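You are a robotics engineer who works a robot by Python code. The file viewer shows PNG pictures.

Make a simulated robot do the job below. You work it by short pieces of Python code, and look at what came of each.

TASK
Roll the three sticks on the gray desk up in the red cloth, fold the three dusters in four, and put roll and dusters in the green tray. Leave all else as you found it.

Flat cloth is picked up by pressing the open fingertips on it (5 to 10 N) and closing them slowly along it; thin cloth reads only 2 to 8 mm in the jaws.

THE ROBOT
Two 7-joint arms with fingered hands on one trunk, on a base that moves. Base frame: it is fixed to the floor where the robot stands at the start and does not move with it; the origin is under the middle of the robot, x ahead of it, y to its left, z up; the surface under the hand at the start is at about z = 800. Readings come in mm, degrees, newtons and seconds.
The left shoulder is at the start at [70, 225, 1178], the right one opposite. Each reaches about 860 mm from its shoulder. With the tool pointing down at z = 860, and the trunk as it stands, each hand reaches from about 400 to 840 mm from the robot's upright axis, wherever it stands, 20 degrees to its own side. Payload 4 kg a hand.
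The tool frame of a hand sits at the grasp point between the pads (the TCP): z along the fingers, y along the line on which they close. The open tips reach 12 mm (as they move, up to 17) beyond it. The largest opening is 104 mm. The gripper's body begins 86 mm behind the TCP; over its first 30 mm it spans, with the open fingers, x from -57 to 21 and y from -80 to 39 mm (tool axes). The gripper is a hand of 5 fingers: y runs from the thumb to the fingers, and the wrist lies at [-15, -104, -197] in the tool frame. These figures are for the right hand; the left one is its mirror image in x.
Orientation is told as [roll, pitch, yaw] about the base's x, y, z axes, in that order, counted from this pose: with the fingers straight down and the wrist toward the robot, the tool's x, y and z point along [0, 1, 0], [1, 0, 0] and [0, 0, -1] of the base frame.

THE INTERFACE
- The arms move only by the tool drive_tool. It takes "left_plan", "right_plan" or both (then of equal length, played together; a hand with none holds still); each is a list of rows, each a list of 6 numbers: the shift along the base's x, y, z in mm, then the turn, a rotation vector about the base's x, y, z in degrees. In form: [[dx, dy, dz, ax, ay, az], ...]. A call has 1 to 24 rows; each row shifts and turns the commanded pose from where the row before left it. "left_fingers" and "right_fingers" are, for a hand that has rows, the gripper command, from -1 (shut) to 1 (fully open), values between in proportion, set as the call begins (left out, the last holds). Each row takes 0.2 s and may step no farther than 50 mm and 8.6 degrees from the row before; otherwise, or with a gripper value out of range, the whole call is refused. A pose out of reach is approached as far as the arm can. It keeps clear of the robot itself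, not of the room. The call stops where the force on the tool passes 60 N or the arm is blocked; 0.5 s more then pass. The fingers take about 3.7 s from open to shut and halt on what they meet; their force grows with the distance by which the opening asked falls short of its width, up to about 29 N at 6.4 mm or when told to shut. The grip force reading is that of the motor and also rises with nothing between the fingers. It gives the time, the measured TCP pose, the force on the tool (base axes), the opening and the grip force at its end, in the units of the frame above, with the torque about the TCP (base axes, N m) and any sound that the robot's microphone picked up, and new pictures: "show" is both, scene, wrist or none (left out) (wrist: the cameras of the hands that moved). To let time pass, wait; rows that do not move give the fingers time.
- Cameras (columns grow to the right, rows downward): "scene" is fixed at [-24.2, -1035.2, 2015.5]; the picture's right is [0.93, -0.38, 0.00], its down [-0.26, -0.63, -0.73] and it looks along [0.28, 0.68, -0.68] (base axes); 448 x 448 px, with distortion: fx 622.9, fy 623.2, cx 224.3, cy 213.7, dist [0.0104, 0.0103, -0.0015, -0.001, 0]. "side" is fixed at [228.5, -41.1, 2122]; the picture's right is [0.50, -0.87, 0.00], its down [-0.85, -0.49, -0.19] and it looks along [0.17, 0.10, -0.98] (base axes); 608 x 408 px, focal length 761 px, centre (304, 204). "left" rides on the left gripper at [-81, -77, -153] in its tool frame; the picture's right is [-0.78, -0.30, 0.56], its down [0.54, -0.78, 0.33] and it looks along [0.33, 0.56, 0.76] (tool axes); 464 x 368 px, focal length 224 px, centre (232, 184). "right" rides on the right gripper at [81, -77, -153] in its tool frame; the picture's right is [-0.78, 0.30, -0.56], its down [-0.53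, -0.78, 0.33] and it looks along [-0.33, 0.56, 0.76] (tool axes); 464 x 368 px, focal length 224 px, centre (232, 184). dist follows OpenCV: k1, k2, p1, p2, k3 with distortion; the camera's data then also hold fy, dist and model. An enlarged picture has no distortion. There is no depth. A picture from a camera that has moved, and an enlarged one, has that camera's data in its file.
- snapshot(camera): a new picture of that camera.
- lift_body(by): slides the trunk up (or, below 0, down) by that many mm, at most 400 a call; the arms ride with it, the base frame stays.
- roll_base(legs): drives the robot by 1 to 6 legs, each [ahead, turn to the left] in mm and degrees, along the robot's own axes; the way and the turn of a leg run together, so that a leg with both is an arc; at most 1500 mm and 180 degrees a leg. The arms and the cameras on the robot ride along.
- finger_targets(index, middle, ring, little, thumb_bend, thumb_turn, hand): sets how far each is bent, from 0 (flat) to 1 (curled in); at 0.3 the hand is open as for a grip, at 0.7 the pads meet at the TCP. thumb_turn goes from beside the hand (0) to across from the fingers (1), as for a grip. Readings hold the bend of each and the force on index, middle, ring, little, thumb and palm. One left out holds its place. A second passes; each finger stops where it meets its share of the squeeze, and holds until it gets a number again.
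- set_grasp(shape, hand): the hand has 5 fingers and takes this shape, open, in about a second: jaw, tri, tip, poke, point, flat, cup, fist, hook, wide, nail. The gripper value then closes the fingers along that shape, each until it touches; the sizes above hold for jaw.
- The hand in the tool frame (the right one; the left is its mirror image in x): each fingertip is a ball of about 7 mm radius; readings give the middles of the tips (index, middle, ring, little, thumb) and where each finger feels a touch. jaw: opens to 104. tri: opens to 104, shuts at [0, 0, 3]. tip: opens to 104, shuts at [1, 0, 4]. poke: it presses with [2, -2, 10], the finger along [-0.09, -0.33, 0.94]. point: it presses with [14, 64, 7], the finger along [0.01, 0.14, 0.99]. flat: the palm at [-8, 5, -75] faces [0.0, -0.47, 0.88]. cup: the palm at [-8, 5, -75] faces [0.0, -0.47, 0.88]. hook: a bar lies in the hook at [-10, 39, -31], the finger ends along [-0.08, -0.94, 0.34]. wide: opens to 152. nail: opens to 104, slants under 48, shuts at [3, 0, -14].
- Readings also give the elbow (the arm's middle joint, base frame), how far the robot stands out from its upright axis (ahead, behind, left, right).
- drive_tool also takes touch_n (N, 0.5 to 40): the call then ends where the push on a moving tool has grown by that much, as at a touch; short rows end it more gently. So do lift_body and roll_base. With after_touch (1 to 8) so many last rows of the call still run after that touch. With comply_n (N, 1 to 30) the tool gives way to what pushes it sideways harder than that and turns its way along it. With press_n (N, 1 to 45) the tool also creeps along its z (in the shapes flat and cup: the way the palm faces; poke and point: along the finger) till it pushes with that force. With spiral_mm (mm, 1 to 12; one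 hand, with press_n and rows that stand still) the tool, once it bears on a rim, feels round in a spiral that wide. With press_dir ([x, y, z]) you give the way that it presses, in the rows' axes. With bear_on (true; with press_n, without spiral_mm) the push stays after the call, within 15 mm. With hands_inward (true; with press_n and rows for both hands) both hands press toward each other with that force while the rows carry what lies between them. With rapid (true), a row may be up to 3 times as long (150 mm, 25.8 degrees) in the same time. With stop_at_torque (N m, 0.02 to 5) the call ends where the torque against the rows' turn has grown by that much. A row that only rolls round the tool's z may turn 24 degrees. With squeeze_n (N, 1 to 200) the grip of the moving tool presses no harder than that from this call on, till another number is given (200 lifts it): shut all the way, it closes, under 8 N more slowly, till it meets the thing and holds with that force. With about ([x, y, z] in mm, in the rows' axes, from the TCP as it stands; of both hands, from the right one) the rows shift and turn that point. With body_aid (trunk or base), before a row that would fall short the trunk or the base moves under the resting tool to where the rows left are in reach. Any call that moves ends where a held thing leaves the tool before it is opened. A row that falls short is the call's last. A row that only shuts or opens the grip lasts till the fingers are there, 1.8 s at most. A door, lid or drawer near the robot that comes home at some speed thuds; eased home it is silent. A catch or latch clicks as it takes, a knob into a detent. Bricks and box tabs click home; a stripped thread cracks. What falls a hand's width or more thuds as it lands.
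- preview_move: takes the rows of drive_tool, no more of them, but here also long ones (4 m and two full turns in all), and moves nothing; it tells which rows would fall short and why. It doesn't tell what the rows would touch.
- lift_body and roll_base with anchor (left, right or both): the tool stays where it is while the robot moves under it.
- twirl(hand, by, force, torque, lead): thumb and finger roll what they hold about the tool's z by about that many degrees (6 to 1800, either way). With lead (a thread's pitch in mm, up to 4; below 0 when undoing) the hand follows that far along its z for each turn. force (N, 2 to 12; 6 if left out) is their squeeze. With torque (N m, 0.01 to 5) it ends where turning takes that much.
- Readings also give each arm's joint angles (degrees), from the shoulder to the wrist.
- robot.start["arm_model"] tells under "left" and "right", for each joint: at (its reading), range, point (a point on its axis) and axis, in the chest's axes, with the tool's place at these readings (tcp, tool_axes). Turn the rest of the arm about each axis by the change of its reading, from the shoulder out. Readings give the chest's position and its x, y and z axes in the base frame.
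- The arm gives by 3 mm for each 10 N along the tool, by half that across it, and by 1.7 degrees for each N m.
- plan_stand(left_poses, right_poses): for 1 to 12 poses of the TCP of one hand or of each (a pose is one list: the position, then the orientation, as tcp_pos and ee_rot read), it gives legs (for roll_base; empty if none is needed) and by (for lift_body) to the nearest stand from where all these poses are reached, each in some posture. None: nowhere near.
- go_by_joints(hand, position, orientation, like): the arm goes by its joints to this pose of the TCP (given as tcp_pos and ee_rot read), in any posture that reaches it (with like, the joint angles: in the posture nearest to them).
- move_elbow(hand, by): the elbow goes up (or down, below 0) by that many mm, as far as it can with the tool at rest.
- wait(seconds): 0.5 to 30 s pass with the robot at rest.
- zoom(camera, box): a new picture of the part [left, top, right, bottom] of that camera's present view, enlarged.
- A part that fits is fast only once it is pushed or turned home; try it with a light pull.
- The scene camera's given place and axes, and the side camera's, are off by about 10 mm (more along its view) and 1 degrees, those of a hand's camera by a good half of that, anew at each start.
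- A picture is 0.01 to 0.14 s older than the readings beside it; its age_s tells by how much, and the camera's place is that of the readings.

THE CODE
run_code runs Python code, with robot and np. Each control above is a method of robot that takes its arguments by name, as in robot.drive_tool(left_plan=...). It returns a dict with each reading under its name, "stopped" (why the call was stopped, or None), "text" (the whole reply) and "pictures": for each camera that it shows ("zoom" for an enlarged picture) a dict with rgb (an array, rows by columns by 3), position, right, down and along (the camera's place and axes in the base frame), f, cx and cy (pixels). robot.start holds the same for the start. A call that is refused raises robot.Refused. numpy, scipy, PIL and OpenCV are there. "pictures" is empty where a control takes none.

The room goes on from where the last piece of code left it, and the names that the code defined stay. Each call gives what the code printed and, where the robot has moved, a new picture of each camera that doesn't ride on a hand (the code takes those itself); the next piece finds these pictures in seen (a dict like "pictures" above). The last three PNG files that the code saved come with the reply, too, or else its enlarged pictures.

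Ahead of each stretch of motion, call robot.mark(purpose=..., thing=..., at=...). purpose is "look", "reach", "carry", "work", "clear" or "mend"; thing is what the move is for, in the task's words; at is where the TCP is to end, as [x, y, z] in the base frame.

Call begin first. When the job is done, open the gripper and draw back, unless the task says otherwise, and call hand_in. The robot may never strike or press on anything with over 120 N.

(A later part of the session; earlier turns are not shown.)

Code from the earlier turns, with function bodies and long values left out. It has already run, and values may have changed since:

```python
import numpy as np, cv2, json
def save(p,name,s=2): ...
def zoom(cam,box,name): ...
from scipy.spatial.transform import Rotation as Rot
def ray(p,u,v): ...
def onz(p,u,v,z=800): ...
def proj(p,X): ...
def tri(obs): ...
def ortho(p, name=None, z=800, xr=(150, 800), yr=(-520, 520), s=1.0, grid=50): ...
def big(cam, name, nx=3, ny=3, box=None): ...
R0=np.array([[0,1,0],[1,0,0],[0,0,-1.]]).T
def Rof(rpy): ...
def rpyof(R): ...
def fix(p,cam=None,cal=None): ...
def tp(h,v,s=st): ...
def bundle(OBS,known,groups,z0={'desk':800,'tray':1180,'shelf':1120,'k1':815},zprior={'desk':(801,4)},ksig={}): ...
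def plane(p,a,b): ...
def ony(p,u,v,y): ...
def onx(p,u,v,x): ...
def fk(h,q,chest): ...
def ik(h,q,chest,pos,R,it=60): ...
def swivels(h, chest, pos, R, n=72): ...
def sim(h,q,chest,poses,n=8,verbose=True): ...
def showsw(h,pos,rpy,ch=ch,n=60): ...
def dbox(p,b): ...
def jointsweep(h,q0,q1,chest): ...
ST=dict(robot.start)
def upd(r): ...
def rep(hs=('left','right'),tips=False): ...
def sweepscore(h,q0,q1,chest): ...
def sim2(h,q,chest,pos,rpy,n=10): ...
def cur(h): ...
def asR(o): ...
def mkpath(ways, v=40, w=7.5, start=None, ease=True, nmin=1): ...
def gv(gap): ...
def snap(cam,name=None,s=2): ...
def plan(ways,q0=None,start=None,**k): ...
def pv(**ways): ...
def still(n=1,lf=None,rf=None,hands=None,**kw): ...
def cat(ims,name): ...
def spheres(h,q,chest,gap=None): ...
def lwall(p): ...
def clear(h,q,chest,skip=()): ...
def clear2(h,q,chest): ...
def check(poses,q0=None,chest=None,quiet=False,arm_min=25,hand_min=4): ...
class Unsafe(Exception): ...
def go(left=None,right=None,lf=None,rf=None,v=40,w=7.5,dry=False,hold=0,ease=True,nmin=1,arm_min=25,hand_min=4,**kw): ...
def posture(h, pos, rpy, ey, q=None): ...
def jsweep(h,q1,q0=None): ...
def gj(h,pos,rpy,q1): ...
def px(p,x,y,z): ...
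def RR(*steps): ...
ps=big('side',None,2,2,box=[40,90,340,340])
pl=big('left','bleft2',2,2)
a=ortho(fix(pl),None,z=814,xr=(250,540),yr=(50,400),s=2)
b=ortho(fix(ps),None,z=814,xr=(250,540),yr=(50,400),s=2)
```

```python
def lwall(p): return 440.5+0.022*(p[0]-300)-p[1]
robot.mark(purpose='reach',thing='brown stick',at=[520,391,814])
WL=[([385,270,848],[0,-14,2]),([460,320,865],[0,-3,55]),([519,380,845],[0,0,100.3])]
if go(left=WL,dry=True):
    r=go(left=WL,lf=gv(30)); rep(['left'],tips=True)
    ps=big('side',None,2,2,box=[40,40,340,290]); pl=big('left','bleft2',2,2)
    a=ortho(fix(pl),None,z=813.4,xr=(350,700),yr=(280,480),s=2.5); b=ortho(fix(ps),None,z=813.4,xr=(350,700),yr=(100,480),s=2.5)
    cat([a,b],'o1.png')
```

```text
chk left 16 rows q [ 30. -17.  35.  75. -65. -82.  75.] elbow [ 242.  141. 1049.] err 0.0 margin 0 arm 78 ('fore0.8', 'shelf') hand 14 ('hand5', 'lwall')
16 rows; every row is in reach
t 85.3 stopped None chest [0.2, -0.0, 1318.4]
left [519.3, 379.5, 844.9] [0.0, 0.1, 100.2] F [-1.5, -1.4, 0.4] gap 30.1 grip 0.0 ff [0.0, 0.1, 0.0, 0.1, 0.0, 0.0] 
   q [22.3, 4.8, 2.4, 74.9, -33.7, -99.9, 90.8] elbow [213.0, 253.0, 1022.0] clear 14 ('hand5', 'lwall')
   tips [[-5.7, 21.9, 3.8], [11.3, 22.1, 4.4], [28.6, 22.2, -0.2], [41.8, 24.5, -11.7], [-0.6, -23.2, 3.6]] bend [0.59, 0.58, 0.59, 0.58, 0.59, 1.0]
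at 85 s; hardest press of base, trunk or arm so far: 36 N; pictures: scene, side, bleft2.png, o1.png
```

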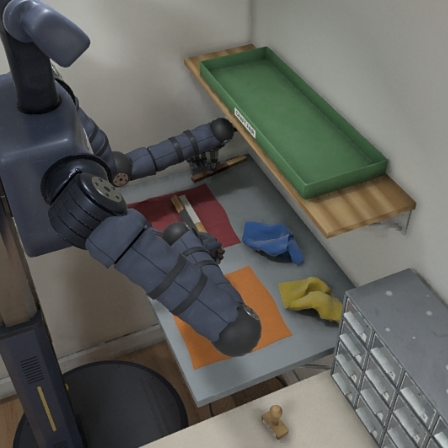

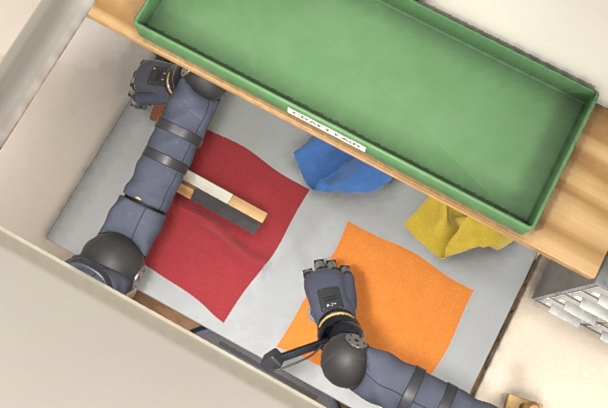

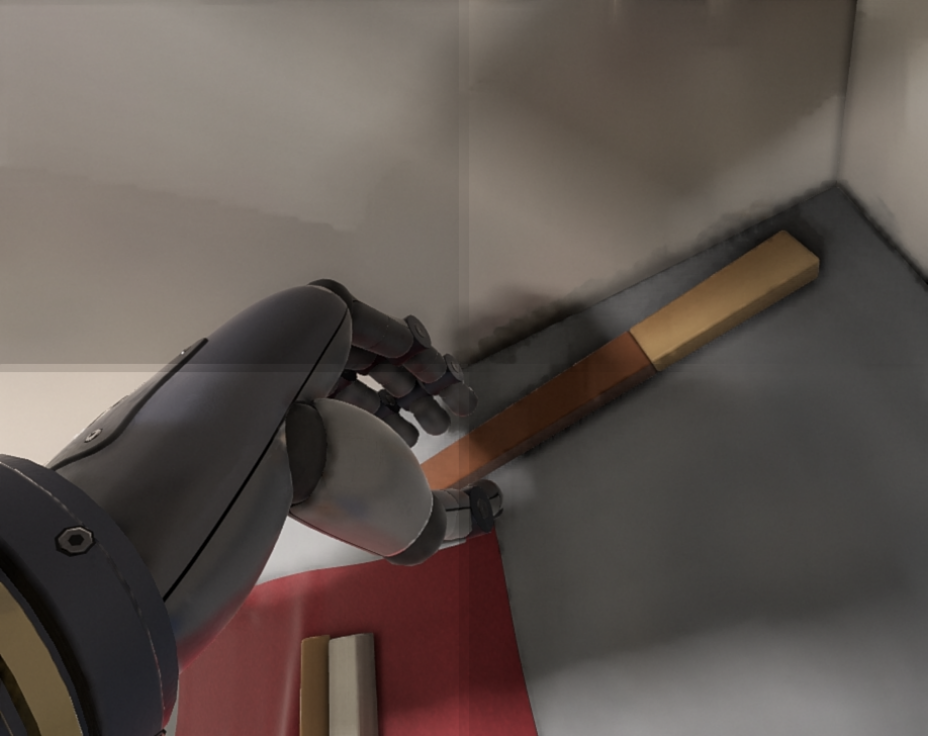

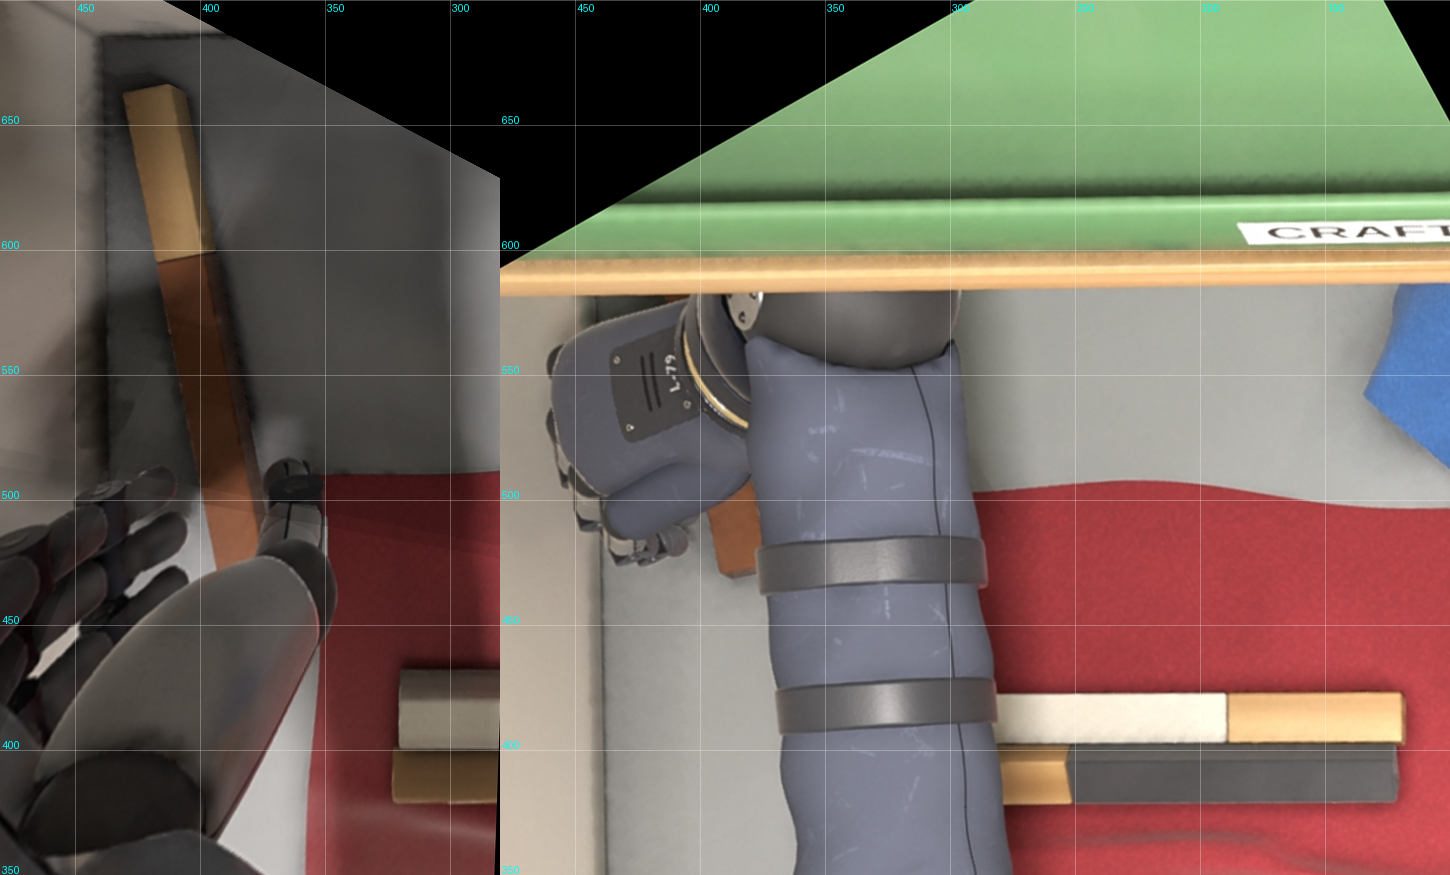

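```python
r=go(left=[([520,387.5,830],[0,0,100.7])],nmin=2,ease=False)
r=go(left=[([520.4,391,826],[0,0,100.7]),([520.4,391,814],[0,0,100.7])],v=4,ease=False,touch_n=5,hand_min=1); rep(['left'],tips=True)
if not r['stopped'] and max(ST['left_finger forces'])<2:
    r=still(1,lf=-1,squeeze_n=18); rep(['left'],tips=True)
pl=big('left','bleft2',2,2)
```

```text
STOPPED stopped in row 3 (left hand): the force on the tool changed by as much as was asked; the commanded pose now lies on the row's line, as far along as the tool got
{'left_touch': [None, [10.3, 55.7, -33.6], None, None, None]}
t 87.3 stopped stopped in row 3 (left hand): the force on the tool changed by as much as was asked; the commanded pose now lies on the row's line, as far along as the tool got chest [0.4, -1.2, 1318.4]
left [520.7, 388.0, 825.7] [-0.1, -0.2, 100.7] F [-1.3, -5.7, 0.7] gap 30.3 grip 0.0 ff [0.0, 5.0, 0.1, 0.0, 0.0, 0.0] 
   q [22.7, 5.2, 3.1, 70.5, -33.5, -96.4, 92.7] elbow [215.0, 256.0, 1023.0] clear 7 ('hand5', 'lwall')
   tips [[-5.7, 21.9, 3.8], [11.0, 20.3, 3.0], [28.6, 22.2, -0.2], [41.8, 24.5, -11.7], [-0.6, -23.2, 3.6]] bend [0.59, 0.6, 0.59, 0.58, 0.59, 1.0]
at 87 s; hardest press of base, trunk or arm so far: 36 N; pictures: scene, side, bleft2.png
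```

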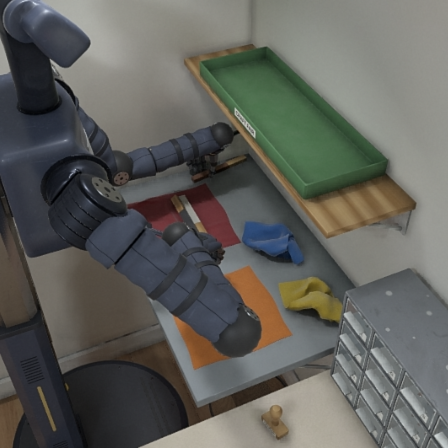

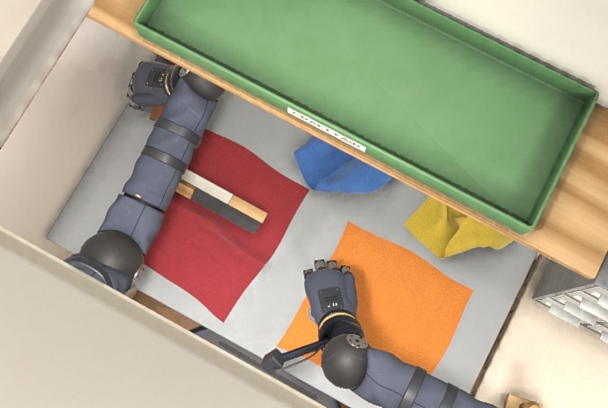

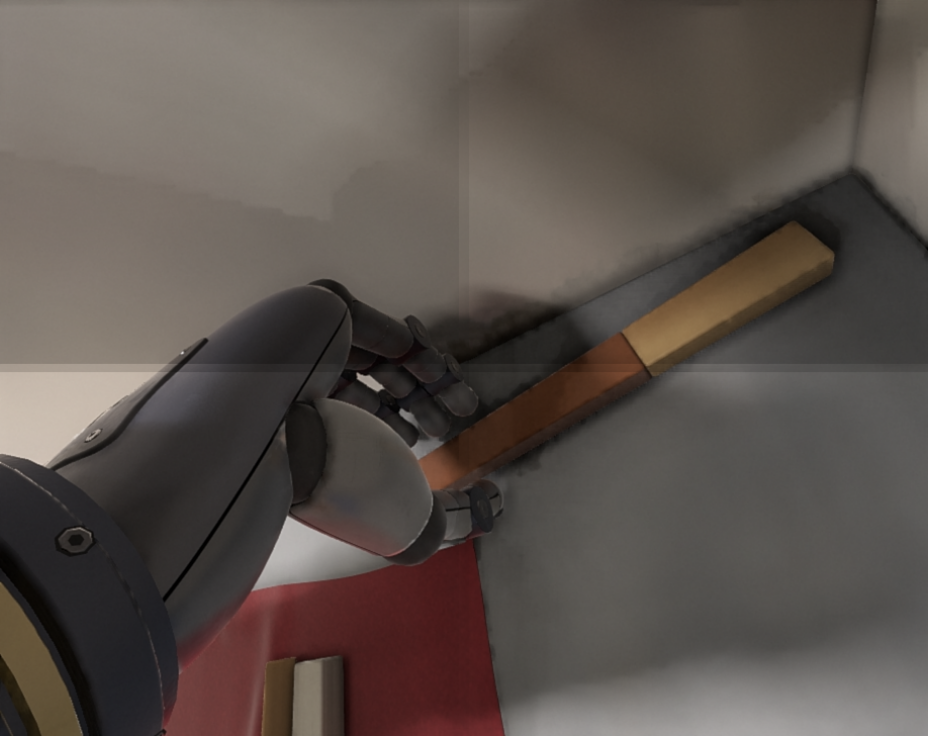

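```python
def lwall(p): return 438.5+0.012*(p[0]-300)-p[1]
r=go(left=[([522,379,825.5],[0,0,100.7]),([523.3,375.6,825],[0,0,100.7])],lf=gv(60),nmin=4,ease=False,hand_min=-8,v=9); rep(['left'],tips=True)
if max(ST['left_finger forces'])<2:
    r=go(left=[([523.3,375.6,814],[0,0,100.7])],v=4,ease=False,touch_n=5,hand_min=-3); rep(['left'])
    if not r['stopped']:
        robot.mark(purpose='work',thing='brown stick away from the wall',at=[526,360,814])
        r=go(left=[([526.3,360,814],[0,0,102])],v=5,hand_min=-3); rep(['left'],tips=True)
pl=big('left','bleft2',2,2); ortho(fix(pl),'o1.png',z=813.4,xr=(450,700),yr=(280,480),s=3)
```

```text
{'left_touch': [None, [10.2, 68.5, -38.6], None, None, None]}
t 88.6 stopped None chest [0.4, -1.2, 1318.5]
left [522.9, 375.7, 823.3] [-0.1, 0.0, 100.9] F [-1.7, -6.0, -3.1] gap 63.4 grip 0.1 ff [0.1, 7.0, 0.0, 0.1, 0.0, 0.0] 
   q [23.1, 4.1, 2.6, 69.8, -34.1, -96.7, 93.8] elbow [217.0, 249.0, 1024.0] clear 6 ('hand5', 'lwall')
   tips [[-6.0, 36.7, 4.1], [11.0, 45.7, 2.5], [27.9, 37.9, 1.1], [42.7, 40.0, -11.7], [0.1, -37.6, 2.9]] bend [0.47, 0.41, 0.47, 0.47, 0.47, 1.0]
at 89 s; hardest press of base, trunk or arm so far: 36 N; pictures: scene, side, bleft2.png, o1.png
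```

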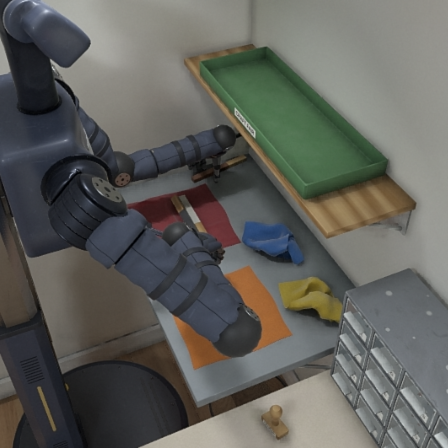

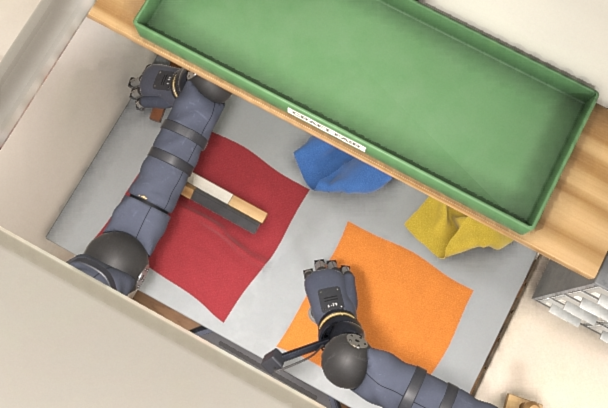

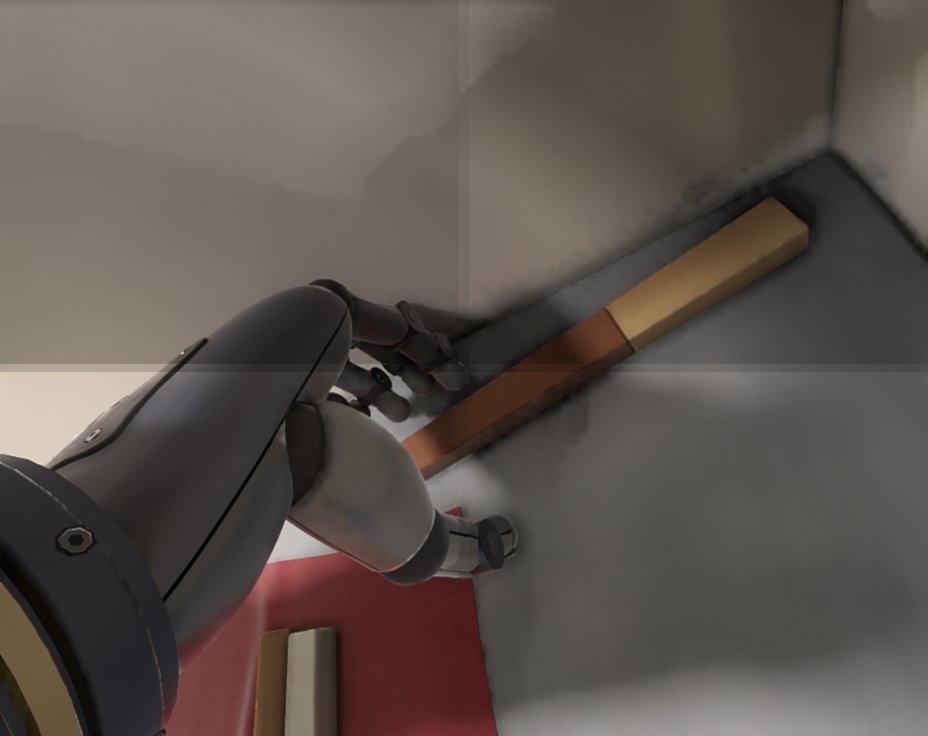

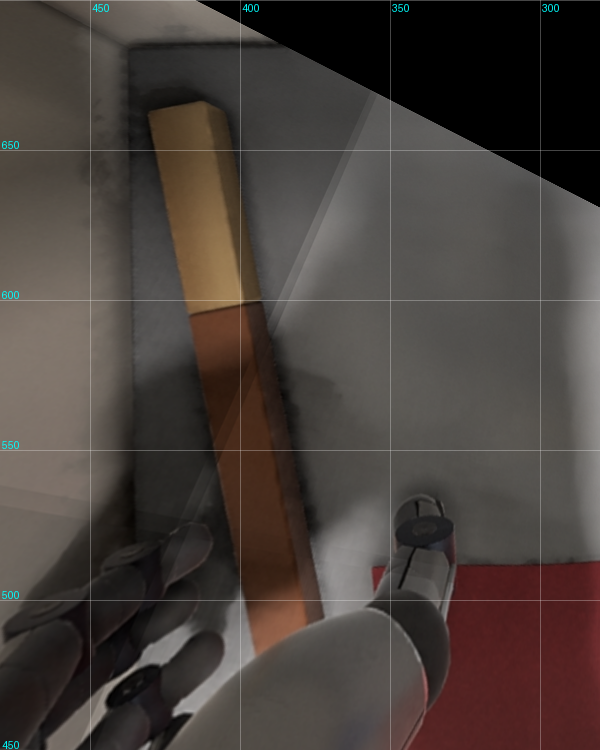

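```python
r=upd(robot.drive_tool(left_plan=[[0.5,-3,-2,0,0,0],[0,0,-4.5,0,0,0],[0,0,-4.5,0,0,0],[0]*6])); rep(['left'],tips=True); print(r.get('left_touch'))
if ST['left_tcp_pos'][2]<816:
    robot.mark(purpose='work',thing='brown stick away from the wall',at=[527,357,814])
    r=go(left=[([526.8,357,814],[0,0,102])],v=5,hand_min=-3); rep(['left'],tips=True)
pl=big('left','bleft2',2,2); ortho(fix(pl),'o1.png',z=813.4,xr=(450,700),yr=(280,480),s=3)
```

```text
t 89.7 stopped None chest [0.2, -0.0, 1318.4]
left [523.8, 376.7, 814.4] [0.1, 0.3, 101.0] F [0.2, 0.3, -0.1] gap 60.0 grip 0.1 ff [0.1, 0.1, 0.0, 0.0, 0.1, 0.1] 
   q [23.5, 4.0, 2.8, 67.7, -34.1, -95.3, 94.6] elbow [219.0, 249.0, 1025.0] clear 5 ('hand5', 'lwall')
   tips [[-6.0, 36.7, 4.1], [10.4, 36.9, 4.1], [27.9, 37.9, 1.1], [42.7, 40.0, -11.7], [0.1, -37.6, 2.9]] bend [0.47, 0.47, 0.47, 0.47, 0.47, 1.0]
None
t 91.0 stopped None chest [0.2, -0.1, 1318.4]
left [526.6, 356.9, 813.8] [-0.2, -0.2, 102.0] F [0.4, 0.7, -1.5] gap 60.0 grip 0.1 ff [0.1, 0.1, 0.0, 0.0, 0.0, 0.0] 
   q [24.1, 2.0, 1.9, 66.9, -35.8, -96.3, 97.1] elbow [223.0, 237.0, 1026.0] clear 25 ('hand5', 'lwall')
   tips [[-6.0, 36.7, 4.1], [10.4, 36.9, 4.1], [27.9, 37.9, 1.1], [42.7, 40.0, -11.7], [0.1, -37.6, 2.9]] bend [0.47, 0.47, 0.47, 0.47, 0.47, 1.0]
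at 91 s; hardest press of base, trunk or arm so far: 36 N; pictures: scene, side, bleft2.png, o1.png
```

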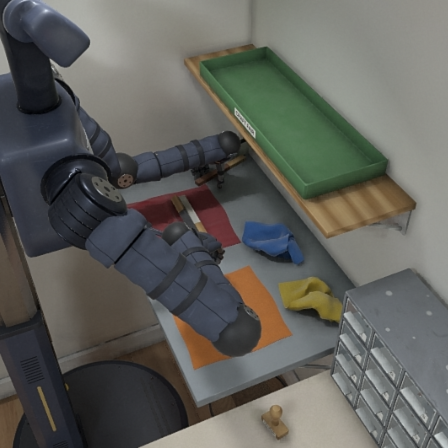

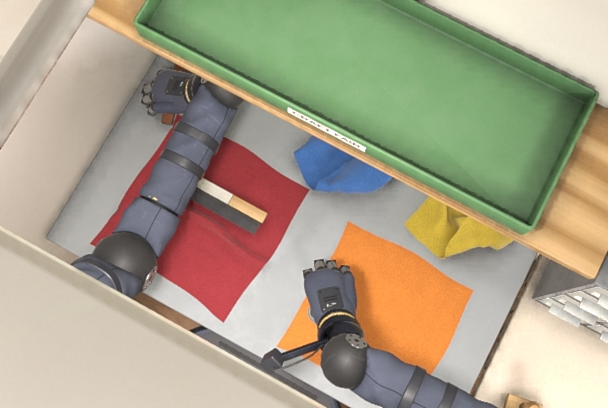

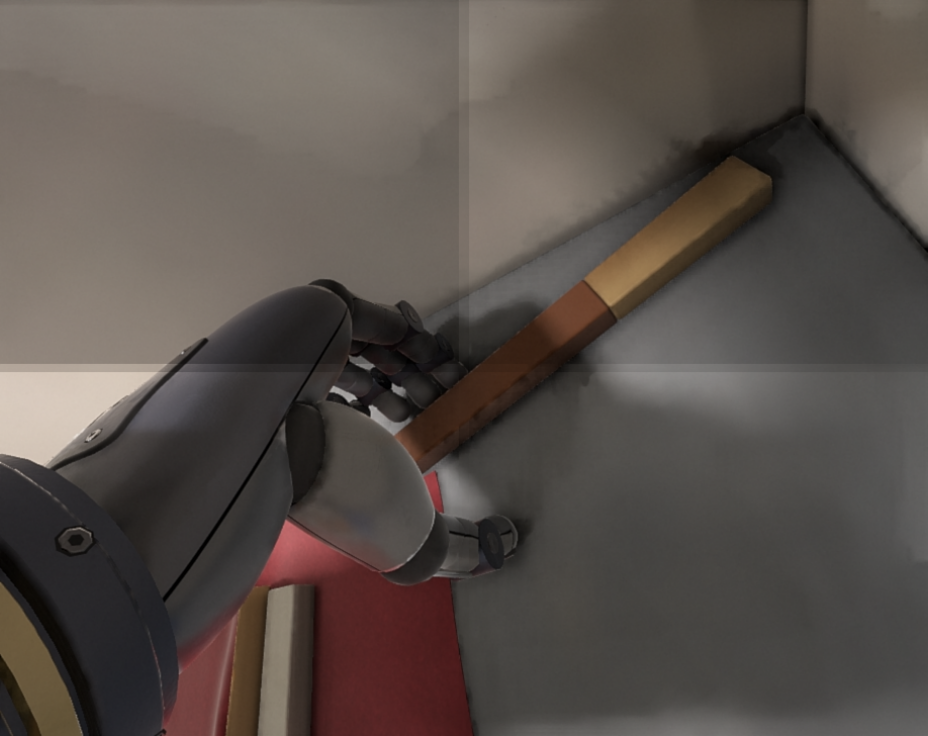

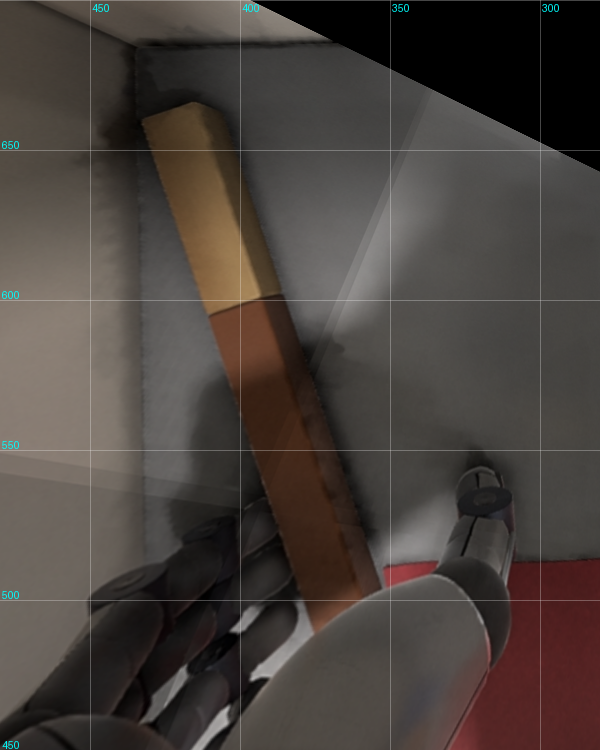

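```python
robot.mark(purpose='reach',thing='brown stick',at=[528,378,814])
r=go(left=[([527.5,377.3,814],[0,0,109])],nmin=3,ease=False,lf=gv(34),hold=2,hand_min=1); rep(['left'],tips=True)
r=still(1,lf=-1,squeeze_n=18); rep(['left'],tips=True)
pl=big('left','bleft2',2,2)
```

```text
{'left_mean force': [0.69, 0.32, -1.18], 'right_mean force': [0.77, 0.37, 1.5]}
t 92.3 stopped None chest [0.2, -0.1, 1318.4]
left [527.8, 376.7, 814.4] [0.0, 0.3, 108.9] F [0.7, 0.2, -1.0] gap 35.7 grip 0.1 ff [0.0, 0.0, 0.0, 0.1, 0.0, 0.1] 
   q [27.3, 2.8, 5.0, 62.1, -35.8, -97.4, 100.8] elbow [239.0, 243.0, 1035.0] clear 15 ('hand5', 'lwall')
   tips [[-6.4, 24.1, 3.8], [11.1, 23.9, 4.2], [28.3, 24.5, 1.2], [42.4, 25.9, -12.1], [-0.2, -24.9, 2.9]] bend [0.57, 0.57, 0.56, 0.57, 0.56, 1.0]
{'left_mean force': [0.68, 0.29, -0.79], 'left_touch': [[-5.9, 9.1, 4.0], [9.3, 6.9, 4.5], [26.1, 4.8, -0.8], None, [-0.7, -12.4, 3.1]], 'right_mean force': [0.78, 0.38, 1.51], 'hardest press of base, trunk or arm so far': '36 N', 'stops so far': 1}
t 94.1 stopped None chest [0.1, -0.0, 1318.4]
left [527.7, 376.7, 814.3] [0.0, 0.2, 108.8] F [0.6, 0.3, -0.6] gap 13.7 grip 18.4 ff [8.8, 5.4, 1.9, 0.1, 16.0, 0.0] 
   q [27.3, 2.8, 5.0, 62.1, -35.8, -97.4, 100.8] elbow [239.0, 243.0, 1035.0] clear 17 ('hand7', 'lwall')
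   tips [[-5.1, 14.5, 4.2], [11.4, 12.4, 3.8], [26.9, 10.0, 0.0], [42.4, 9.3, -13.3], [-1.1, -16.4, 3.0]] bend [0.65, 0.66, 0.68, 0.7, 0.62, 1.0]
at 94 s; hardest press of base, trunk or arm so far: 36 N; pictures: scene, side, bleft2.png
```

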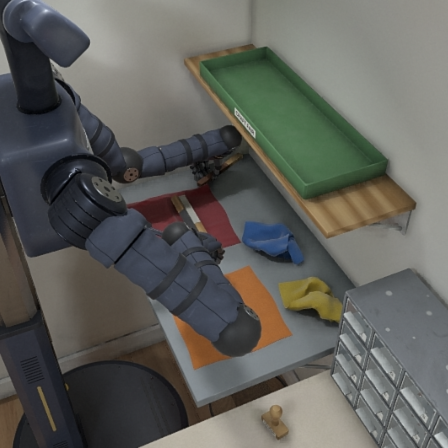

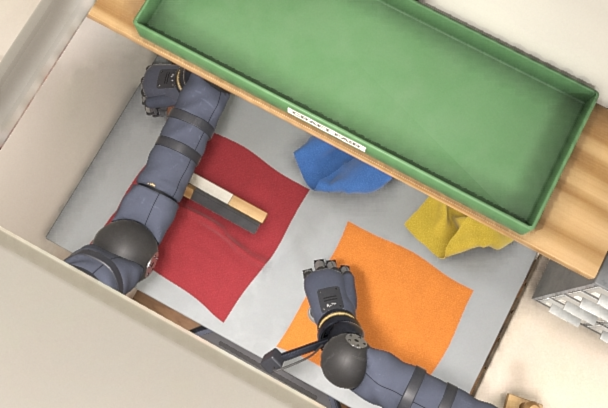

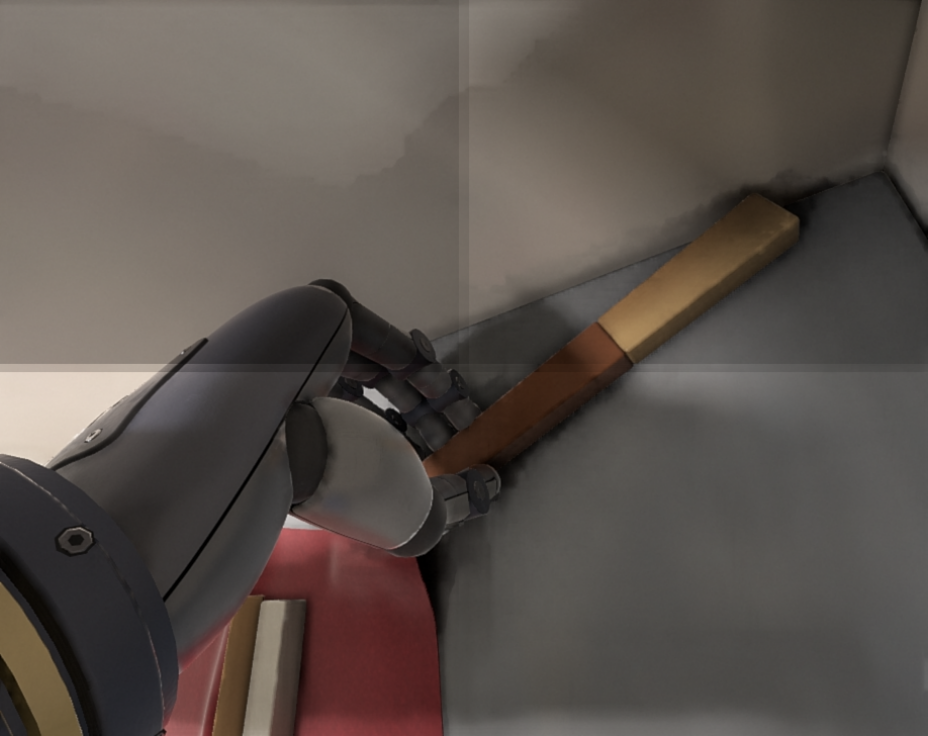

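```python
robot.mark(purpose='carry',thing='brown stick onto the other two',at=[402,267,832])
r=go(left=[([523,370,832],[0,0,106]),([510,358,856],[0,0,100])],v=20,hand_min=1); rep(['left'])
p=snap('left'); 
q1,e=posture('left',[402,267,848],[0,0,-6],300); a,b=jsweep('left',q1)
ps=big('side','bside2',2,2,box=[40,40,340,290]); pl=big('left','bleft2',2,2)
```

```text
{'left_touch': [[-5.9, 8.7, 4.2], [9.8, 6.7, 4.5], [27.3, 5.0, -0.4], None, [-0.7, -11.0, 3.0]]}
t 95.2 stopped None chest [0.1, -0.1, 1318.4]
left [509.7, 358.0, 855.9] [0.3, -0.1, 100.1] F [1.3, 0.0, -2.3] gap 12.2 grip 17.6 ff [9.0, 5.5, 1.9, 0.0, 16.4, 0.0] 
   q [20.8, 2.6, 1.7, 79.4, -35.9, -103.2, 89.9] elbow [206.0, 240.0, 1017.0] clear 35 ('hand7', 'lwall')
 jsweep left [-18.  13.   4. 118.  16. -64.  -4.] elbow [  -8.  300. 1006.] arm 75 ('fore0.0', 'lwall') hand 35 ('hand8', 'lwall') mid [456. 318. 815.] zmin 815.0
at 95 s; hardest press of base, trunk or arm so far: 36 N; pictures: scene, side, bside2.png, bleft2.png
```

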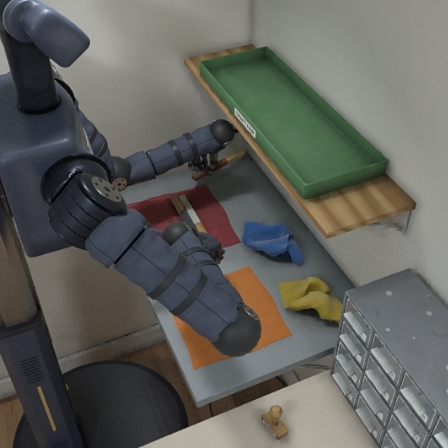

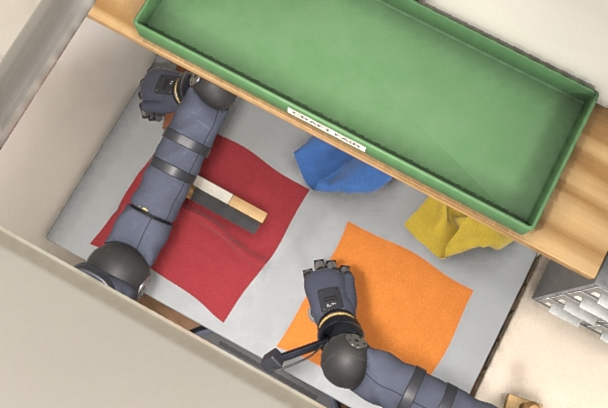

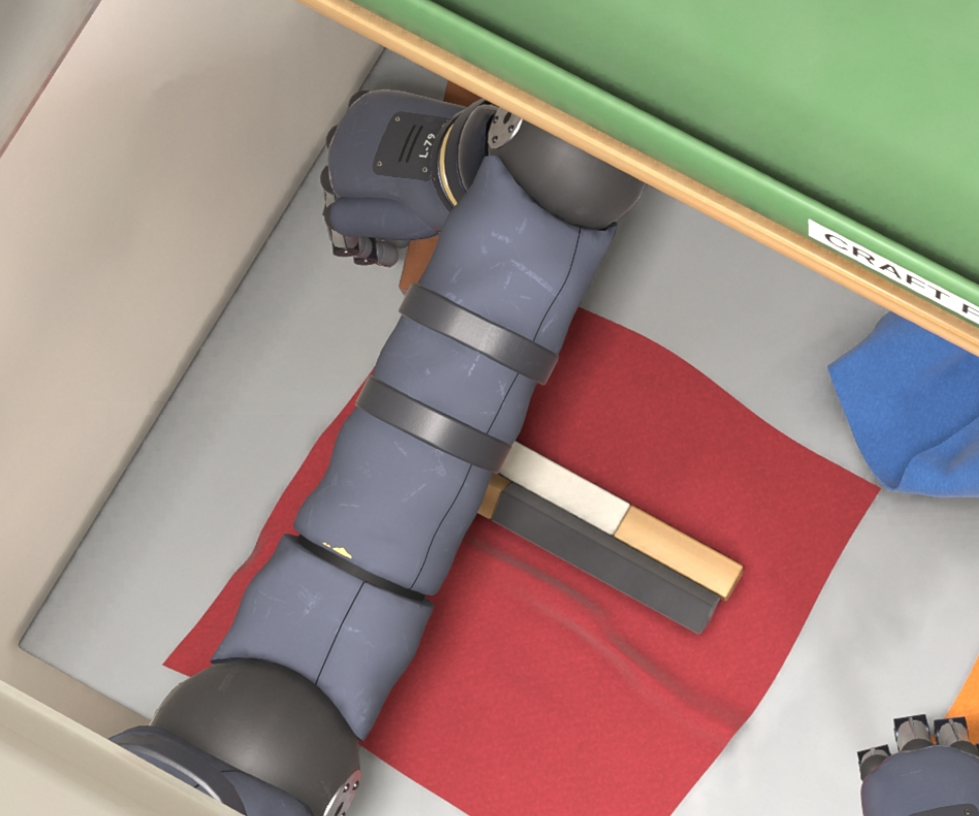

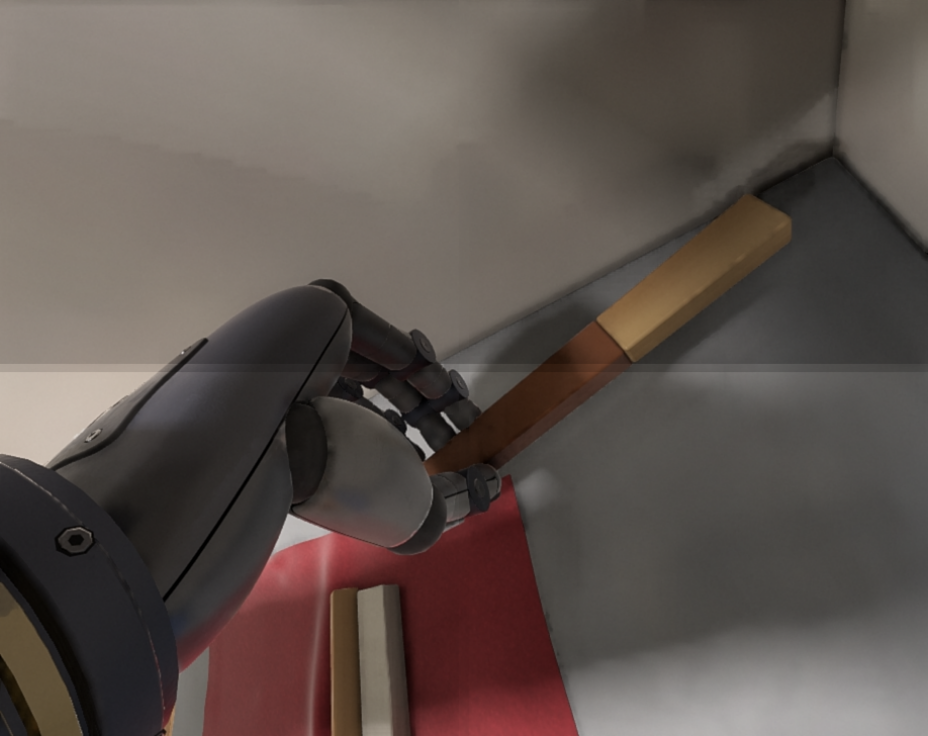

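```python
def stickz(h,q0,q1,ends=((-147,14,15),(53,-7,15))):
    chest=np.array(ST['chest position']); m=1e9
    for t in np.linspace(0,1,13):
        p,R,_,_=fk(h,np.array(q0)*(1-t)+q1*t,chest); m=min(m,*[(p+R@np.array(e))[2] for e in ends])
    return round(m)
print(plan({'left':[([450,300,870],[0,0,45]),([402,267,845],[0,0,-6])]}))
res=plan({'left':[([450,305,872],[0,0,50])]})
q1,e=posture('left',[402,267,850],[0,0,-6],300,q=res['left']); jsweep('left',q1,res['left']); print(stickz('left',res['left'],q1))
q2,e=posture('left',[402,267,890],[0,0,-6],300); jsweep('left',q2); print(stickz('left',ST['left_joint angles'],q2))
```

```text
chk left 16 rows q [-15.  39. -14. 118.  16. -56.  27.] elbow [  20.  427. 1062.] err 0.0 margin 12 arm -52 ('fore0.0', 'lwall') hand 40 ('hand5', 'lwall')
{'ok': False, 'left': array([-15.2,  38.7, -14.5, 117.7,  15.7, -55.5,  26.5])}
 chk left 8 rows q [ -2.  13.  -8. 112. -19. -89.  58.] elbow [ 76. 298. 996.] err 0.0 margin 13 arm 77 ('fore0.0', 'lwall') hand 39 ('hand5', 'lwall')
 jsweep left [-18.  13.   5. 119.  16. -64.  -4.] elbow [  -8.  300. 1006.] arm 75 ('fore0.0', 'lwall') hand 70 ('hand8', 'lwall') mid [421. 279. 849.] zmin 847.0
832
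 jsweep left [-16.  13.   6. 125.  17. -72.  -4.] elbow [   0.  300. 1004.] arm 75 ('fore0.0', 'lwall') hand 34 ('hand8', 'lwall') mid [457. 319. 838.] zmin 835.0
811
at 95 s; hardest press of base, trunk or arm so far: 36 N; pictures: none, as the robot has not moved
```

```python
r=go(left=[([450,305,872],[0,0,50])])
q1,e=posture('left',[402,267,852],[0,0,-6],300); a,b=jsweep('left',q1); z=stickz('left',ST['left_joint angles'],q1); print(z)
if a>25 and b>5 and z>824:
    r=gj('left',[402,267,852],[0,0,-6],q1); rep(['left'],tips=True)
    ps=big('side',None,2,2,box=[40,90,340,340]); pl=big('left','bleft2',2,2)
    a=ortho(fix(pl),None,z=851,xr=(300,540),yr=(50,400),s=2); b=ortho(fix(ps),None,z=851,xr=(300,540),yr=(50,400),s=2)
    cat([a,b],'o1.png')
```

```text
{'left_touch': [[-5.7, 9.5, 4.2], [9.9, 7.1, 3.9], [27.2, 5.2, 0.2], None, [0.5, -11.9, 3.3]]}
 jsweep left [-17.  13.   5. 119.  16. -65.  -4.] elbow [  -8.  300. 1006.] arm 63 ('fore0.0', 'lwall') hand 70 ('hand8', 'lwall') mid [420. 278. 850.] zmin 848.0
833
t 98.9 stopped None chest [0.1, 0.1, 1319.2]
left [402.4, 267.4, 851.9] [0.1, 0.1, -6.2] F [1.2, -0.5, -0.2] gap 12.8 grip 17.6 ff [8.8, 5.9, 2.4, 0.1, 17.0, 0.0] 
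   q [-17.5, 14.0, 3.9, 118.6, 16.6, -64.3, -3.1] elbow [-7.0, 306.0, 1008.0] clear 69 ('fore0.0', 'lwall')
   tips [[-5.1, 14.5, 4.2], [11.4, 12.4, 3.8], [26.9, 10.0, 0.0], [42.4, 9.3, -13.3], [-0.1, -16.9, 2.8]] bend [0.65, 0.66, 0.68, 0.7, 0.62, 1.0]
at 99 s; hardest press of base, trunk or arm so far: 36 N; pictures: scene, side, bleft2.png, o1.png
```

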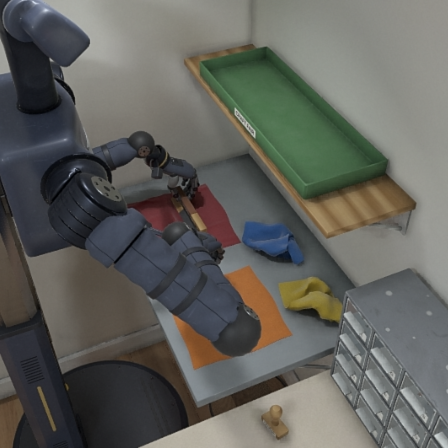

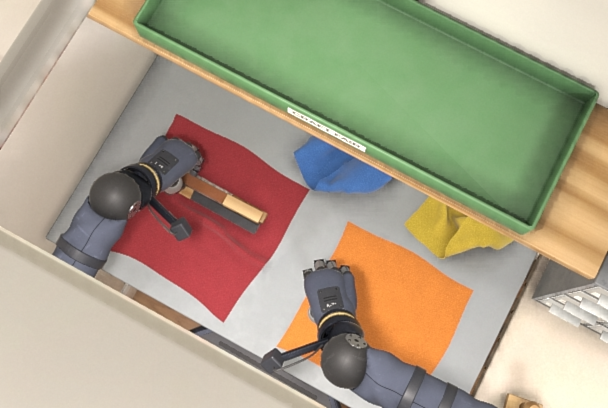

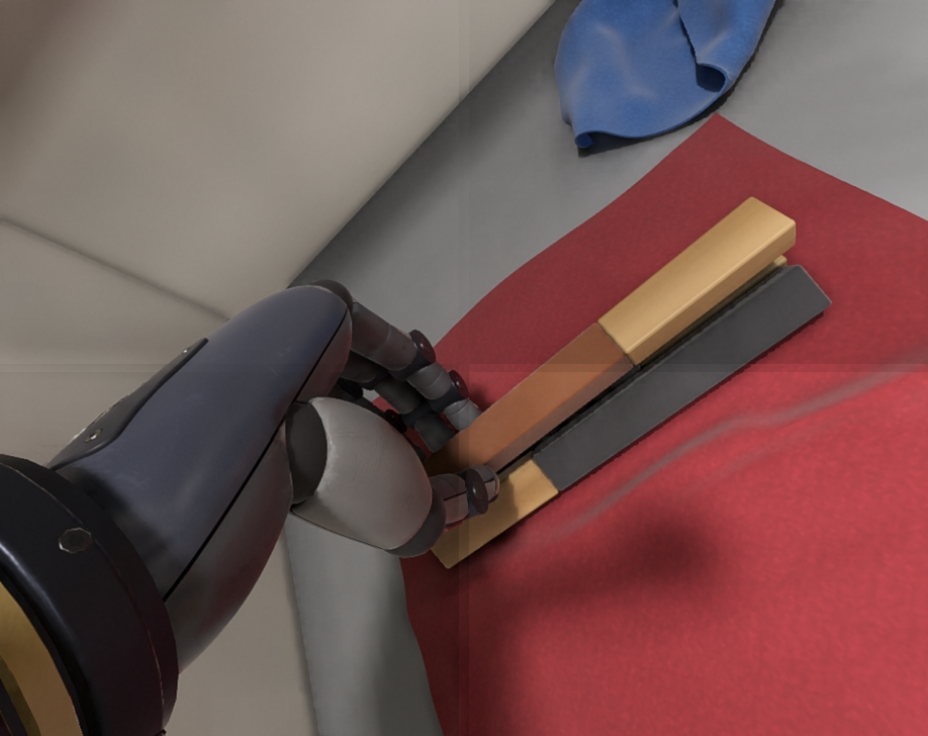

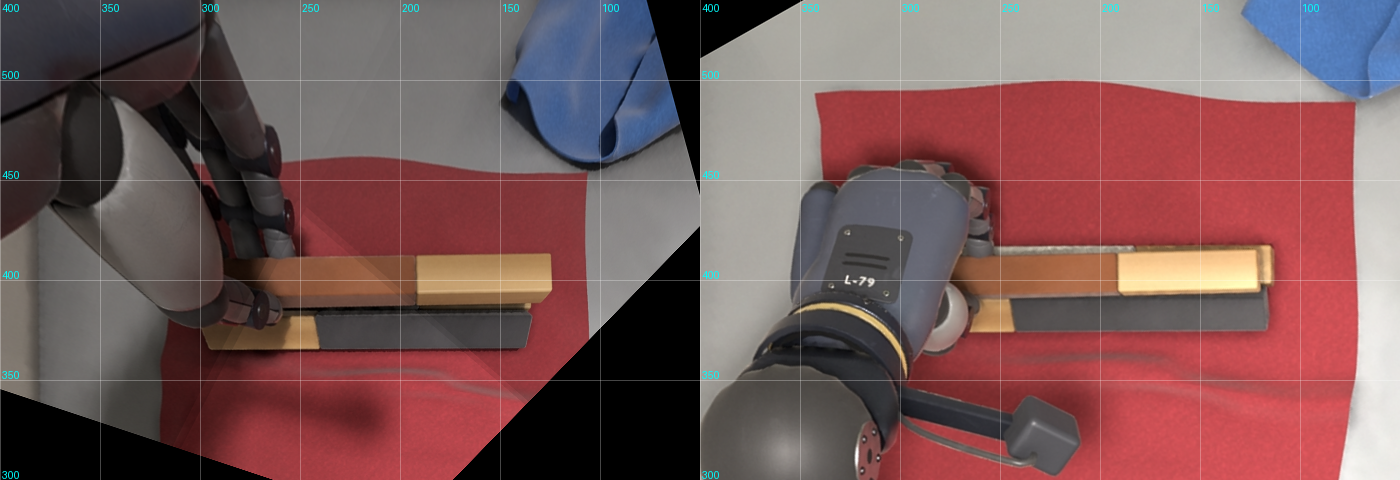

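```python
r=go(left=[([401,265.5,839],[0,0,-6.8])],nmin=2,ease=False)
r=go(left=[([401,265.5,826],[0,0,-6.8])],v=3,ease=False,touch_n=7); rep(['left'],tips=True)
pl=big('left','bleft2',2,2); pr=big('right','bright2',1,1,box=[40,0,300,200]); save(pr,'bright2.png',2)
```

```text
{'left_touch': [[-6.4, 8.4, 4.5], [10.8, 7.3, 3.9], [27.6, 5.9, 0.4], None, [-0.2, -11.9, 2.7]]}
{'left_touch': [[-6.1, 8.7, 4.5], [11.3, 7.6, 3.9], [27.0, 5.3, -0.4], None, [0.5, -12.1, 2.6]]}
t 101.1 stopped None chest [-0.7, -0.4, 1319.4]
left [401.3, 265.5, 828.6] [0.1, -0.1, -6.6] F [0.9, -0.2, 6.2] gap 12.4 grip 18.4 ff [8.7, 5.9, 2.2, 0.0, 17.6, 0.0] 
   q [-18.1, 13.6, 3.0, 114.8, 16.4, -59.7, -4.1] elbow [-11.0, 304.0, 1009.0] clear 72 ('fore0.0', 'lwall')
   tips [[-5.6, 13.3, 3.9], [11.4, 11.2, 3.4], [26.9, 10.0, 0.0], [42.4, 9.3, -13.3], [1.0, -16.6, 3.0]] bend [0.66, 0.67, 0.68, 0.7, 0.62, 1.0]
at 101 s; hardest press of base, trunk or arm so far: 36 N; pictures: scene, side, bleft2.png, bright2.png
```

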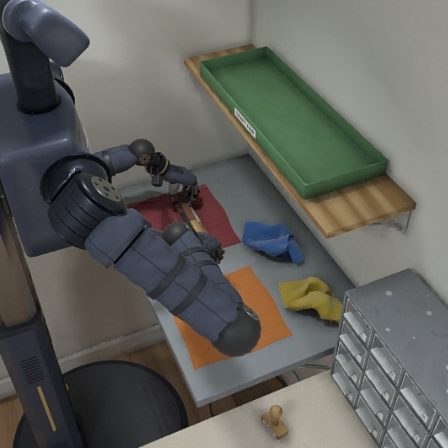

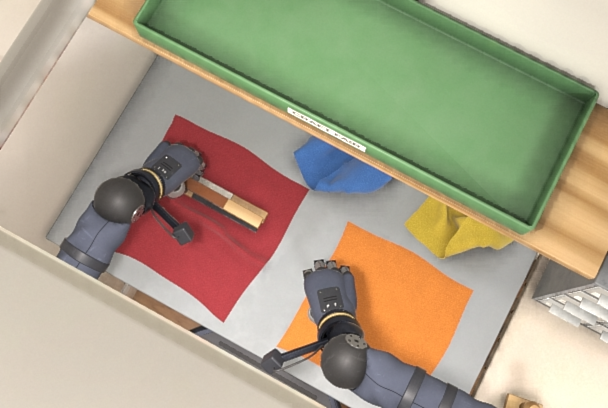

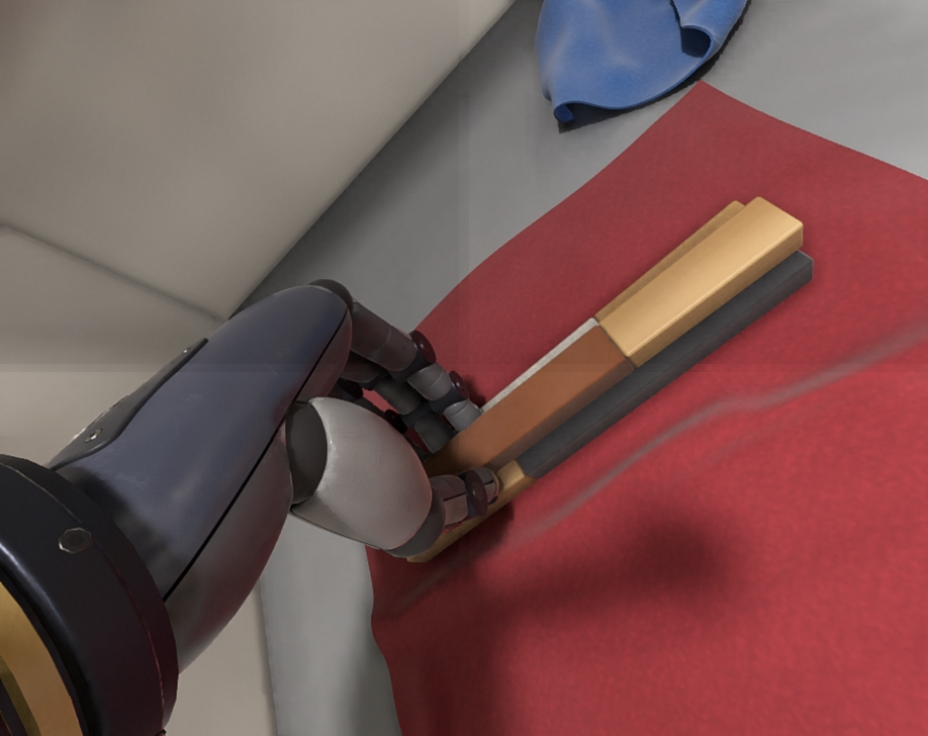

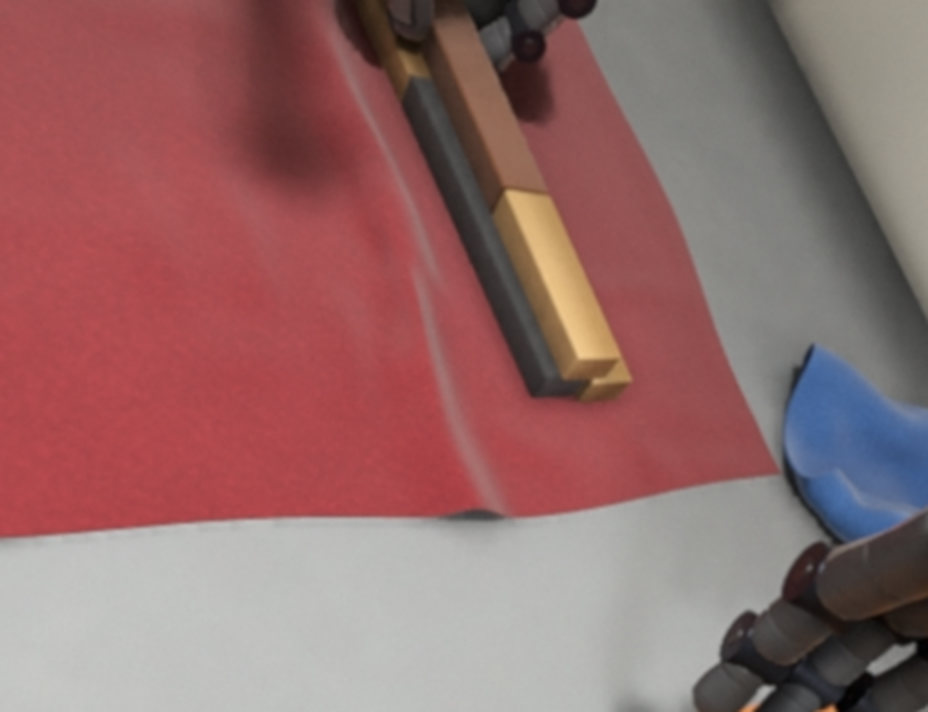

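```python
robot.mark(purpose='clear',thing='brown stick',at=[402,266,850])
r=go(left=[([401.3,265.5,829.6],[0,0,-6.6])],lf=gv(27),nmin=4,ease=False); rep(['left'],tips=True)
r=go(left=[([403,267,852],[0,0,-6.6])],nmin=2,ease=False)
ps=big('side',None,2,2,box=[40,90,340,340]); ortho(fix(ps),'o1.png',z=801,xr=(190,560),yr=(20,470),s=2)
WL=[([440,300,856],[0,0,-7]),([478,331,826],[0,0,-8])]
WR=[([410,50,880],[0,0,25]),([477,104,826],[0,0,12])]
go(left=WL,right=WR,dry=True)
```

```text
{'left_touch': [[-9.4, 22.0, 11.5], [7.1, 19.0, 11.6], None, None, None]}
t 103.8 stopped None chest [0.1, -0.0, 1319.2]
left [401.5, 265.5, 826.4] [0.1, 0.0, -6.6] F [0.9, -0.2, 0.8] gap 25.8 grip 0.0 ff [0.5, 0.8, 0.0, 0.1, 0.0, 0.0] 
   q [-18.1, 13.6, 3.0, 114.5, 16.3, -59.5, -4.1] elbow [-11.0, 303.0, 1008.0] clear 71 ('fore0.0', 'lwall')
   tips [[-5.8, 20.2, 5.0], [10.8, 21.9, 3.7], [28.2, 20.8, -1.3], [41.3, 23.5, -12.9], [-0.9, -21.6, 3.0]] bend [0.58, 0.59, 0.6, 0.6, 0.6, 1.0]
 chk left 7 rows q [ -4.  21.   5.  99.  28. -59. -11.] elbow [  67.  345. 1011.] err 0.0 margin 26 arm 31 ('fore0.0', 'lwall') hand 35 ('hand14', 'lwall')
 chk right 7 rows q [ 44.   4. -87.  79.   8. -69.  75.] elbow [ 299. -227. 1081.] err 0.0 margin 21 arm 128 ('fore0.8', 'shelf') hand 61 ('hand10', 'desk')
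7 rows; every row is in reach
at 108 s; hardest press of base, trunk or arm so far: 36 N; pictures: scene, side, o1.png
```

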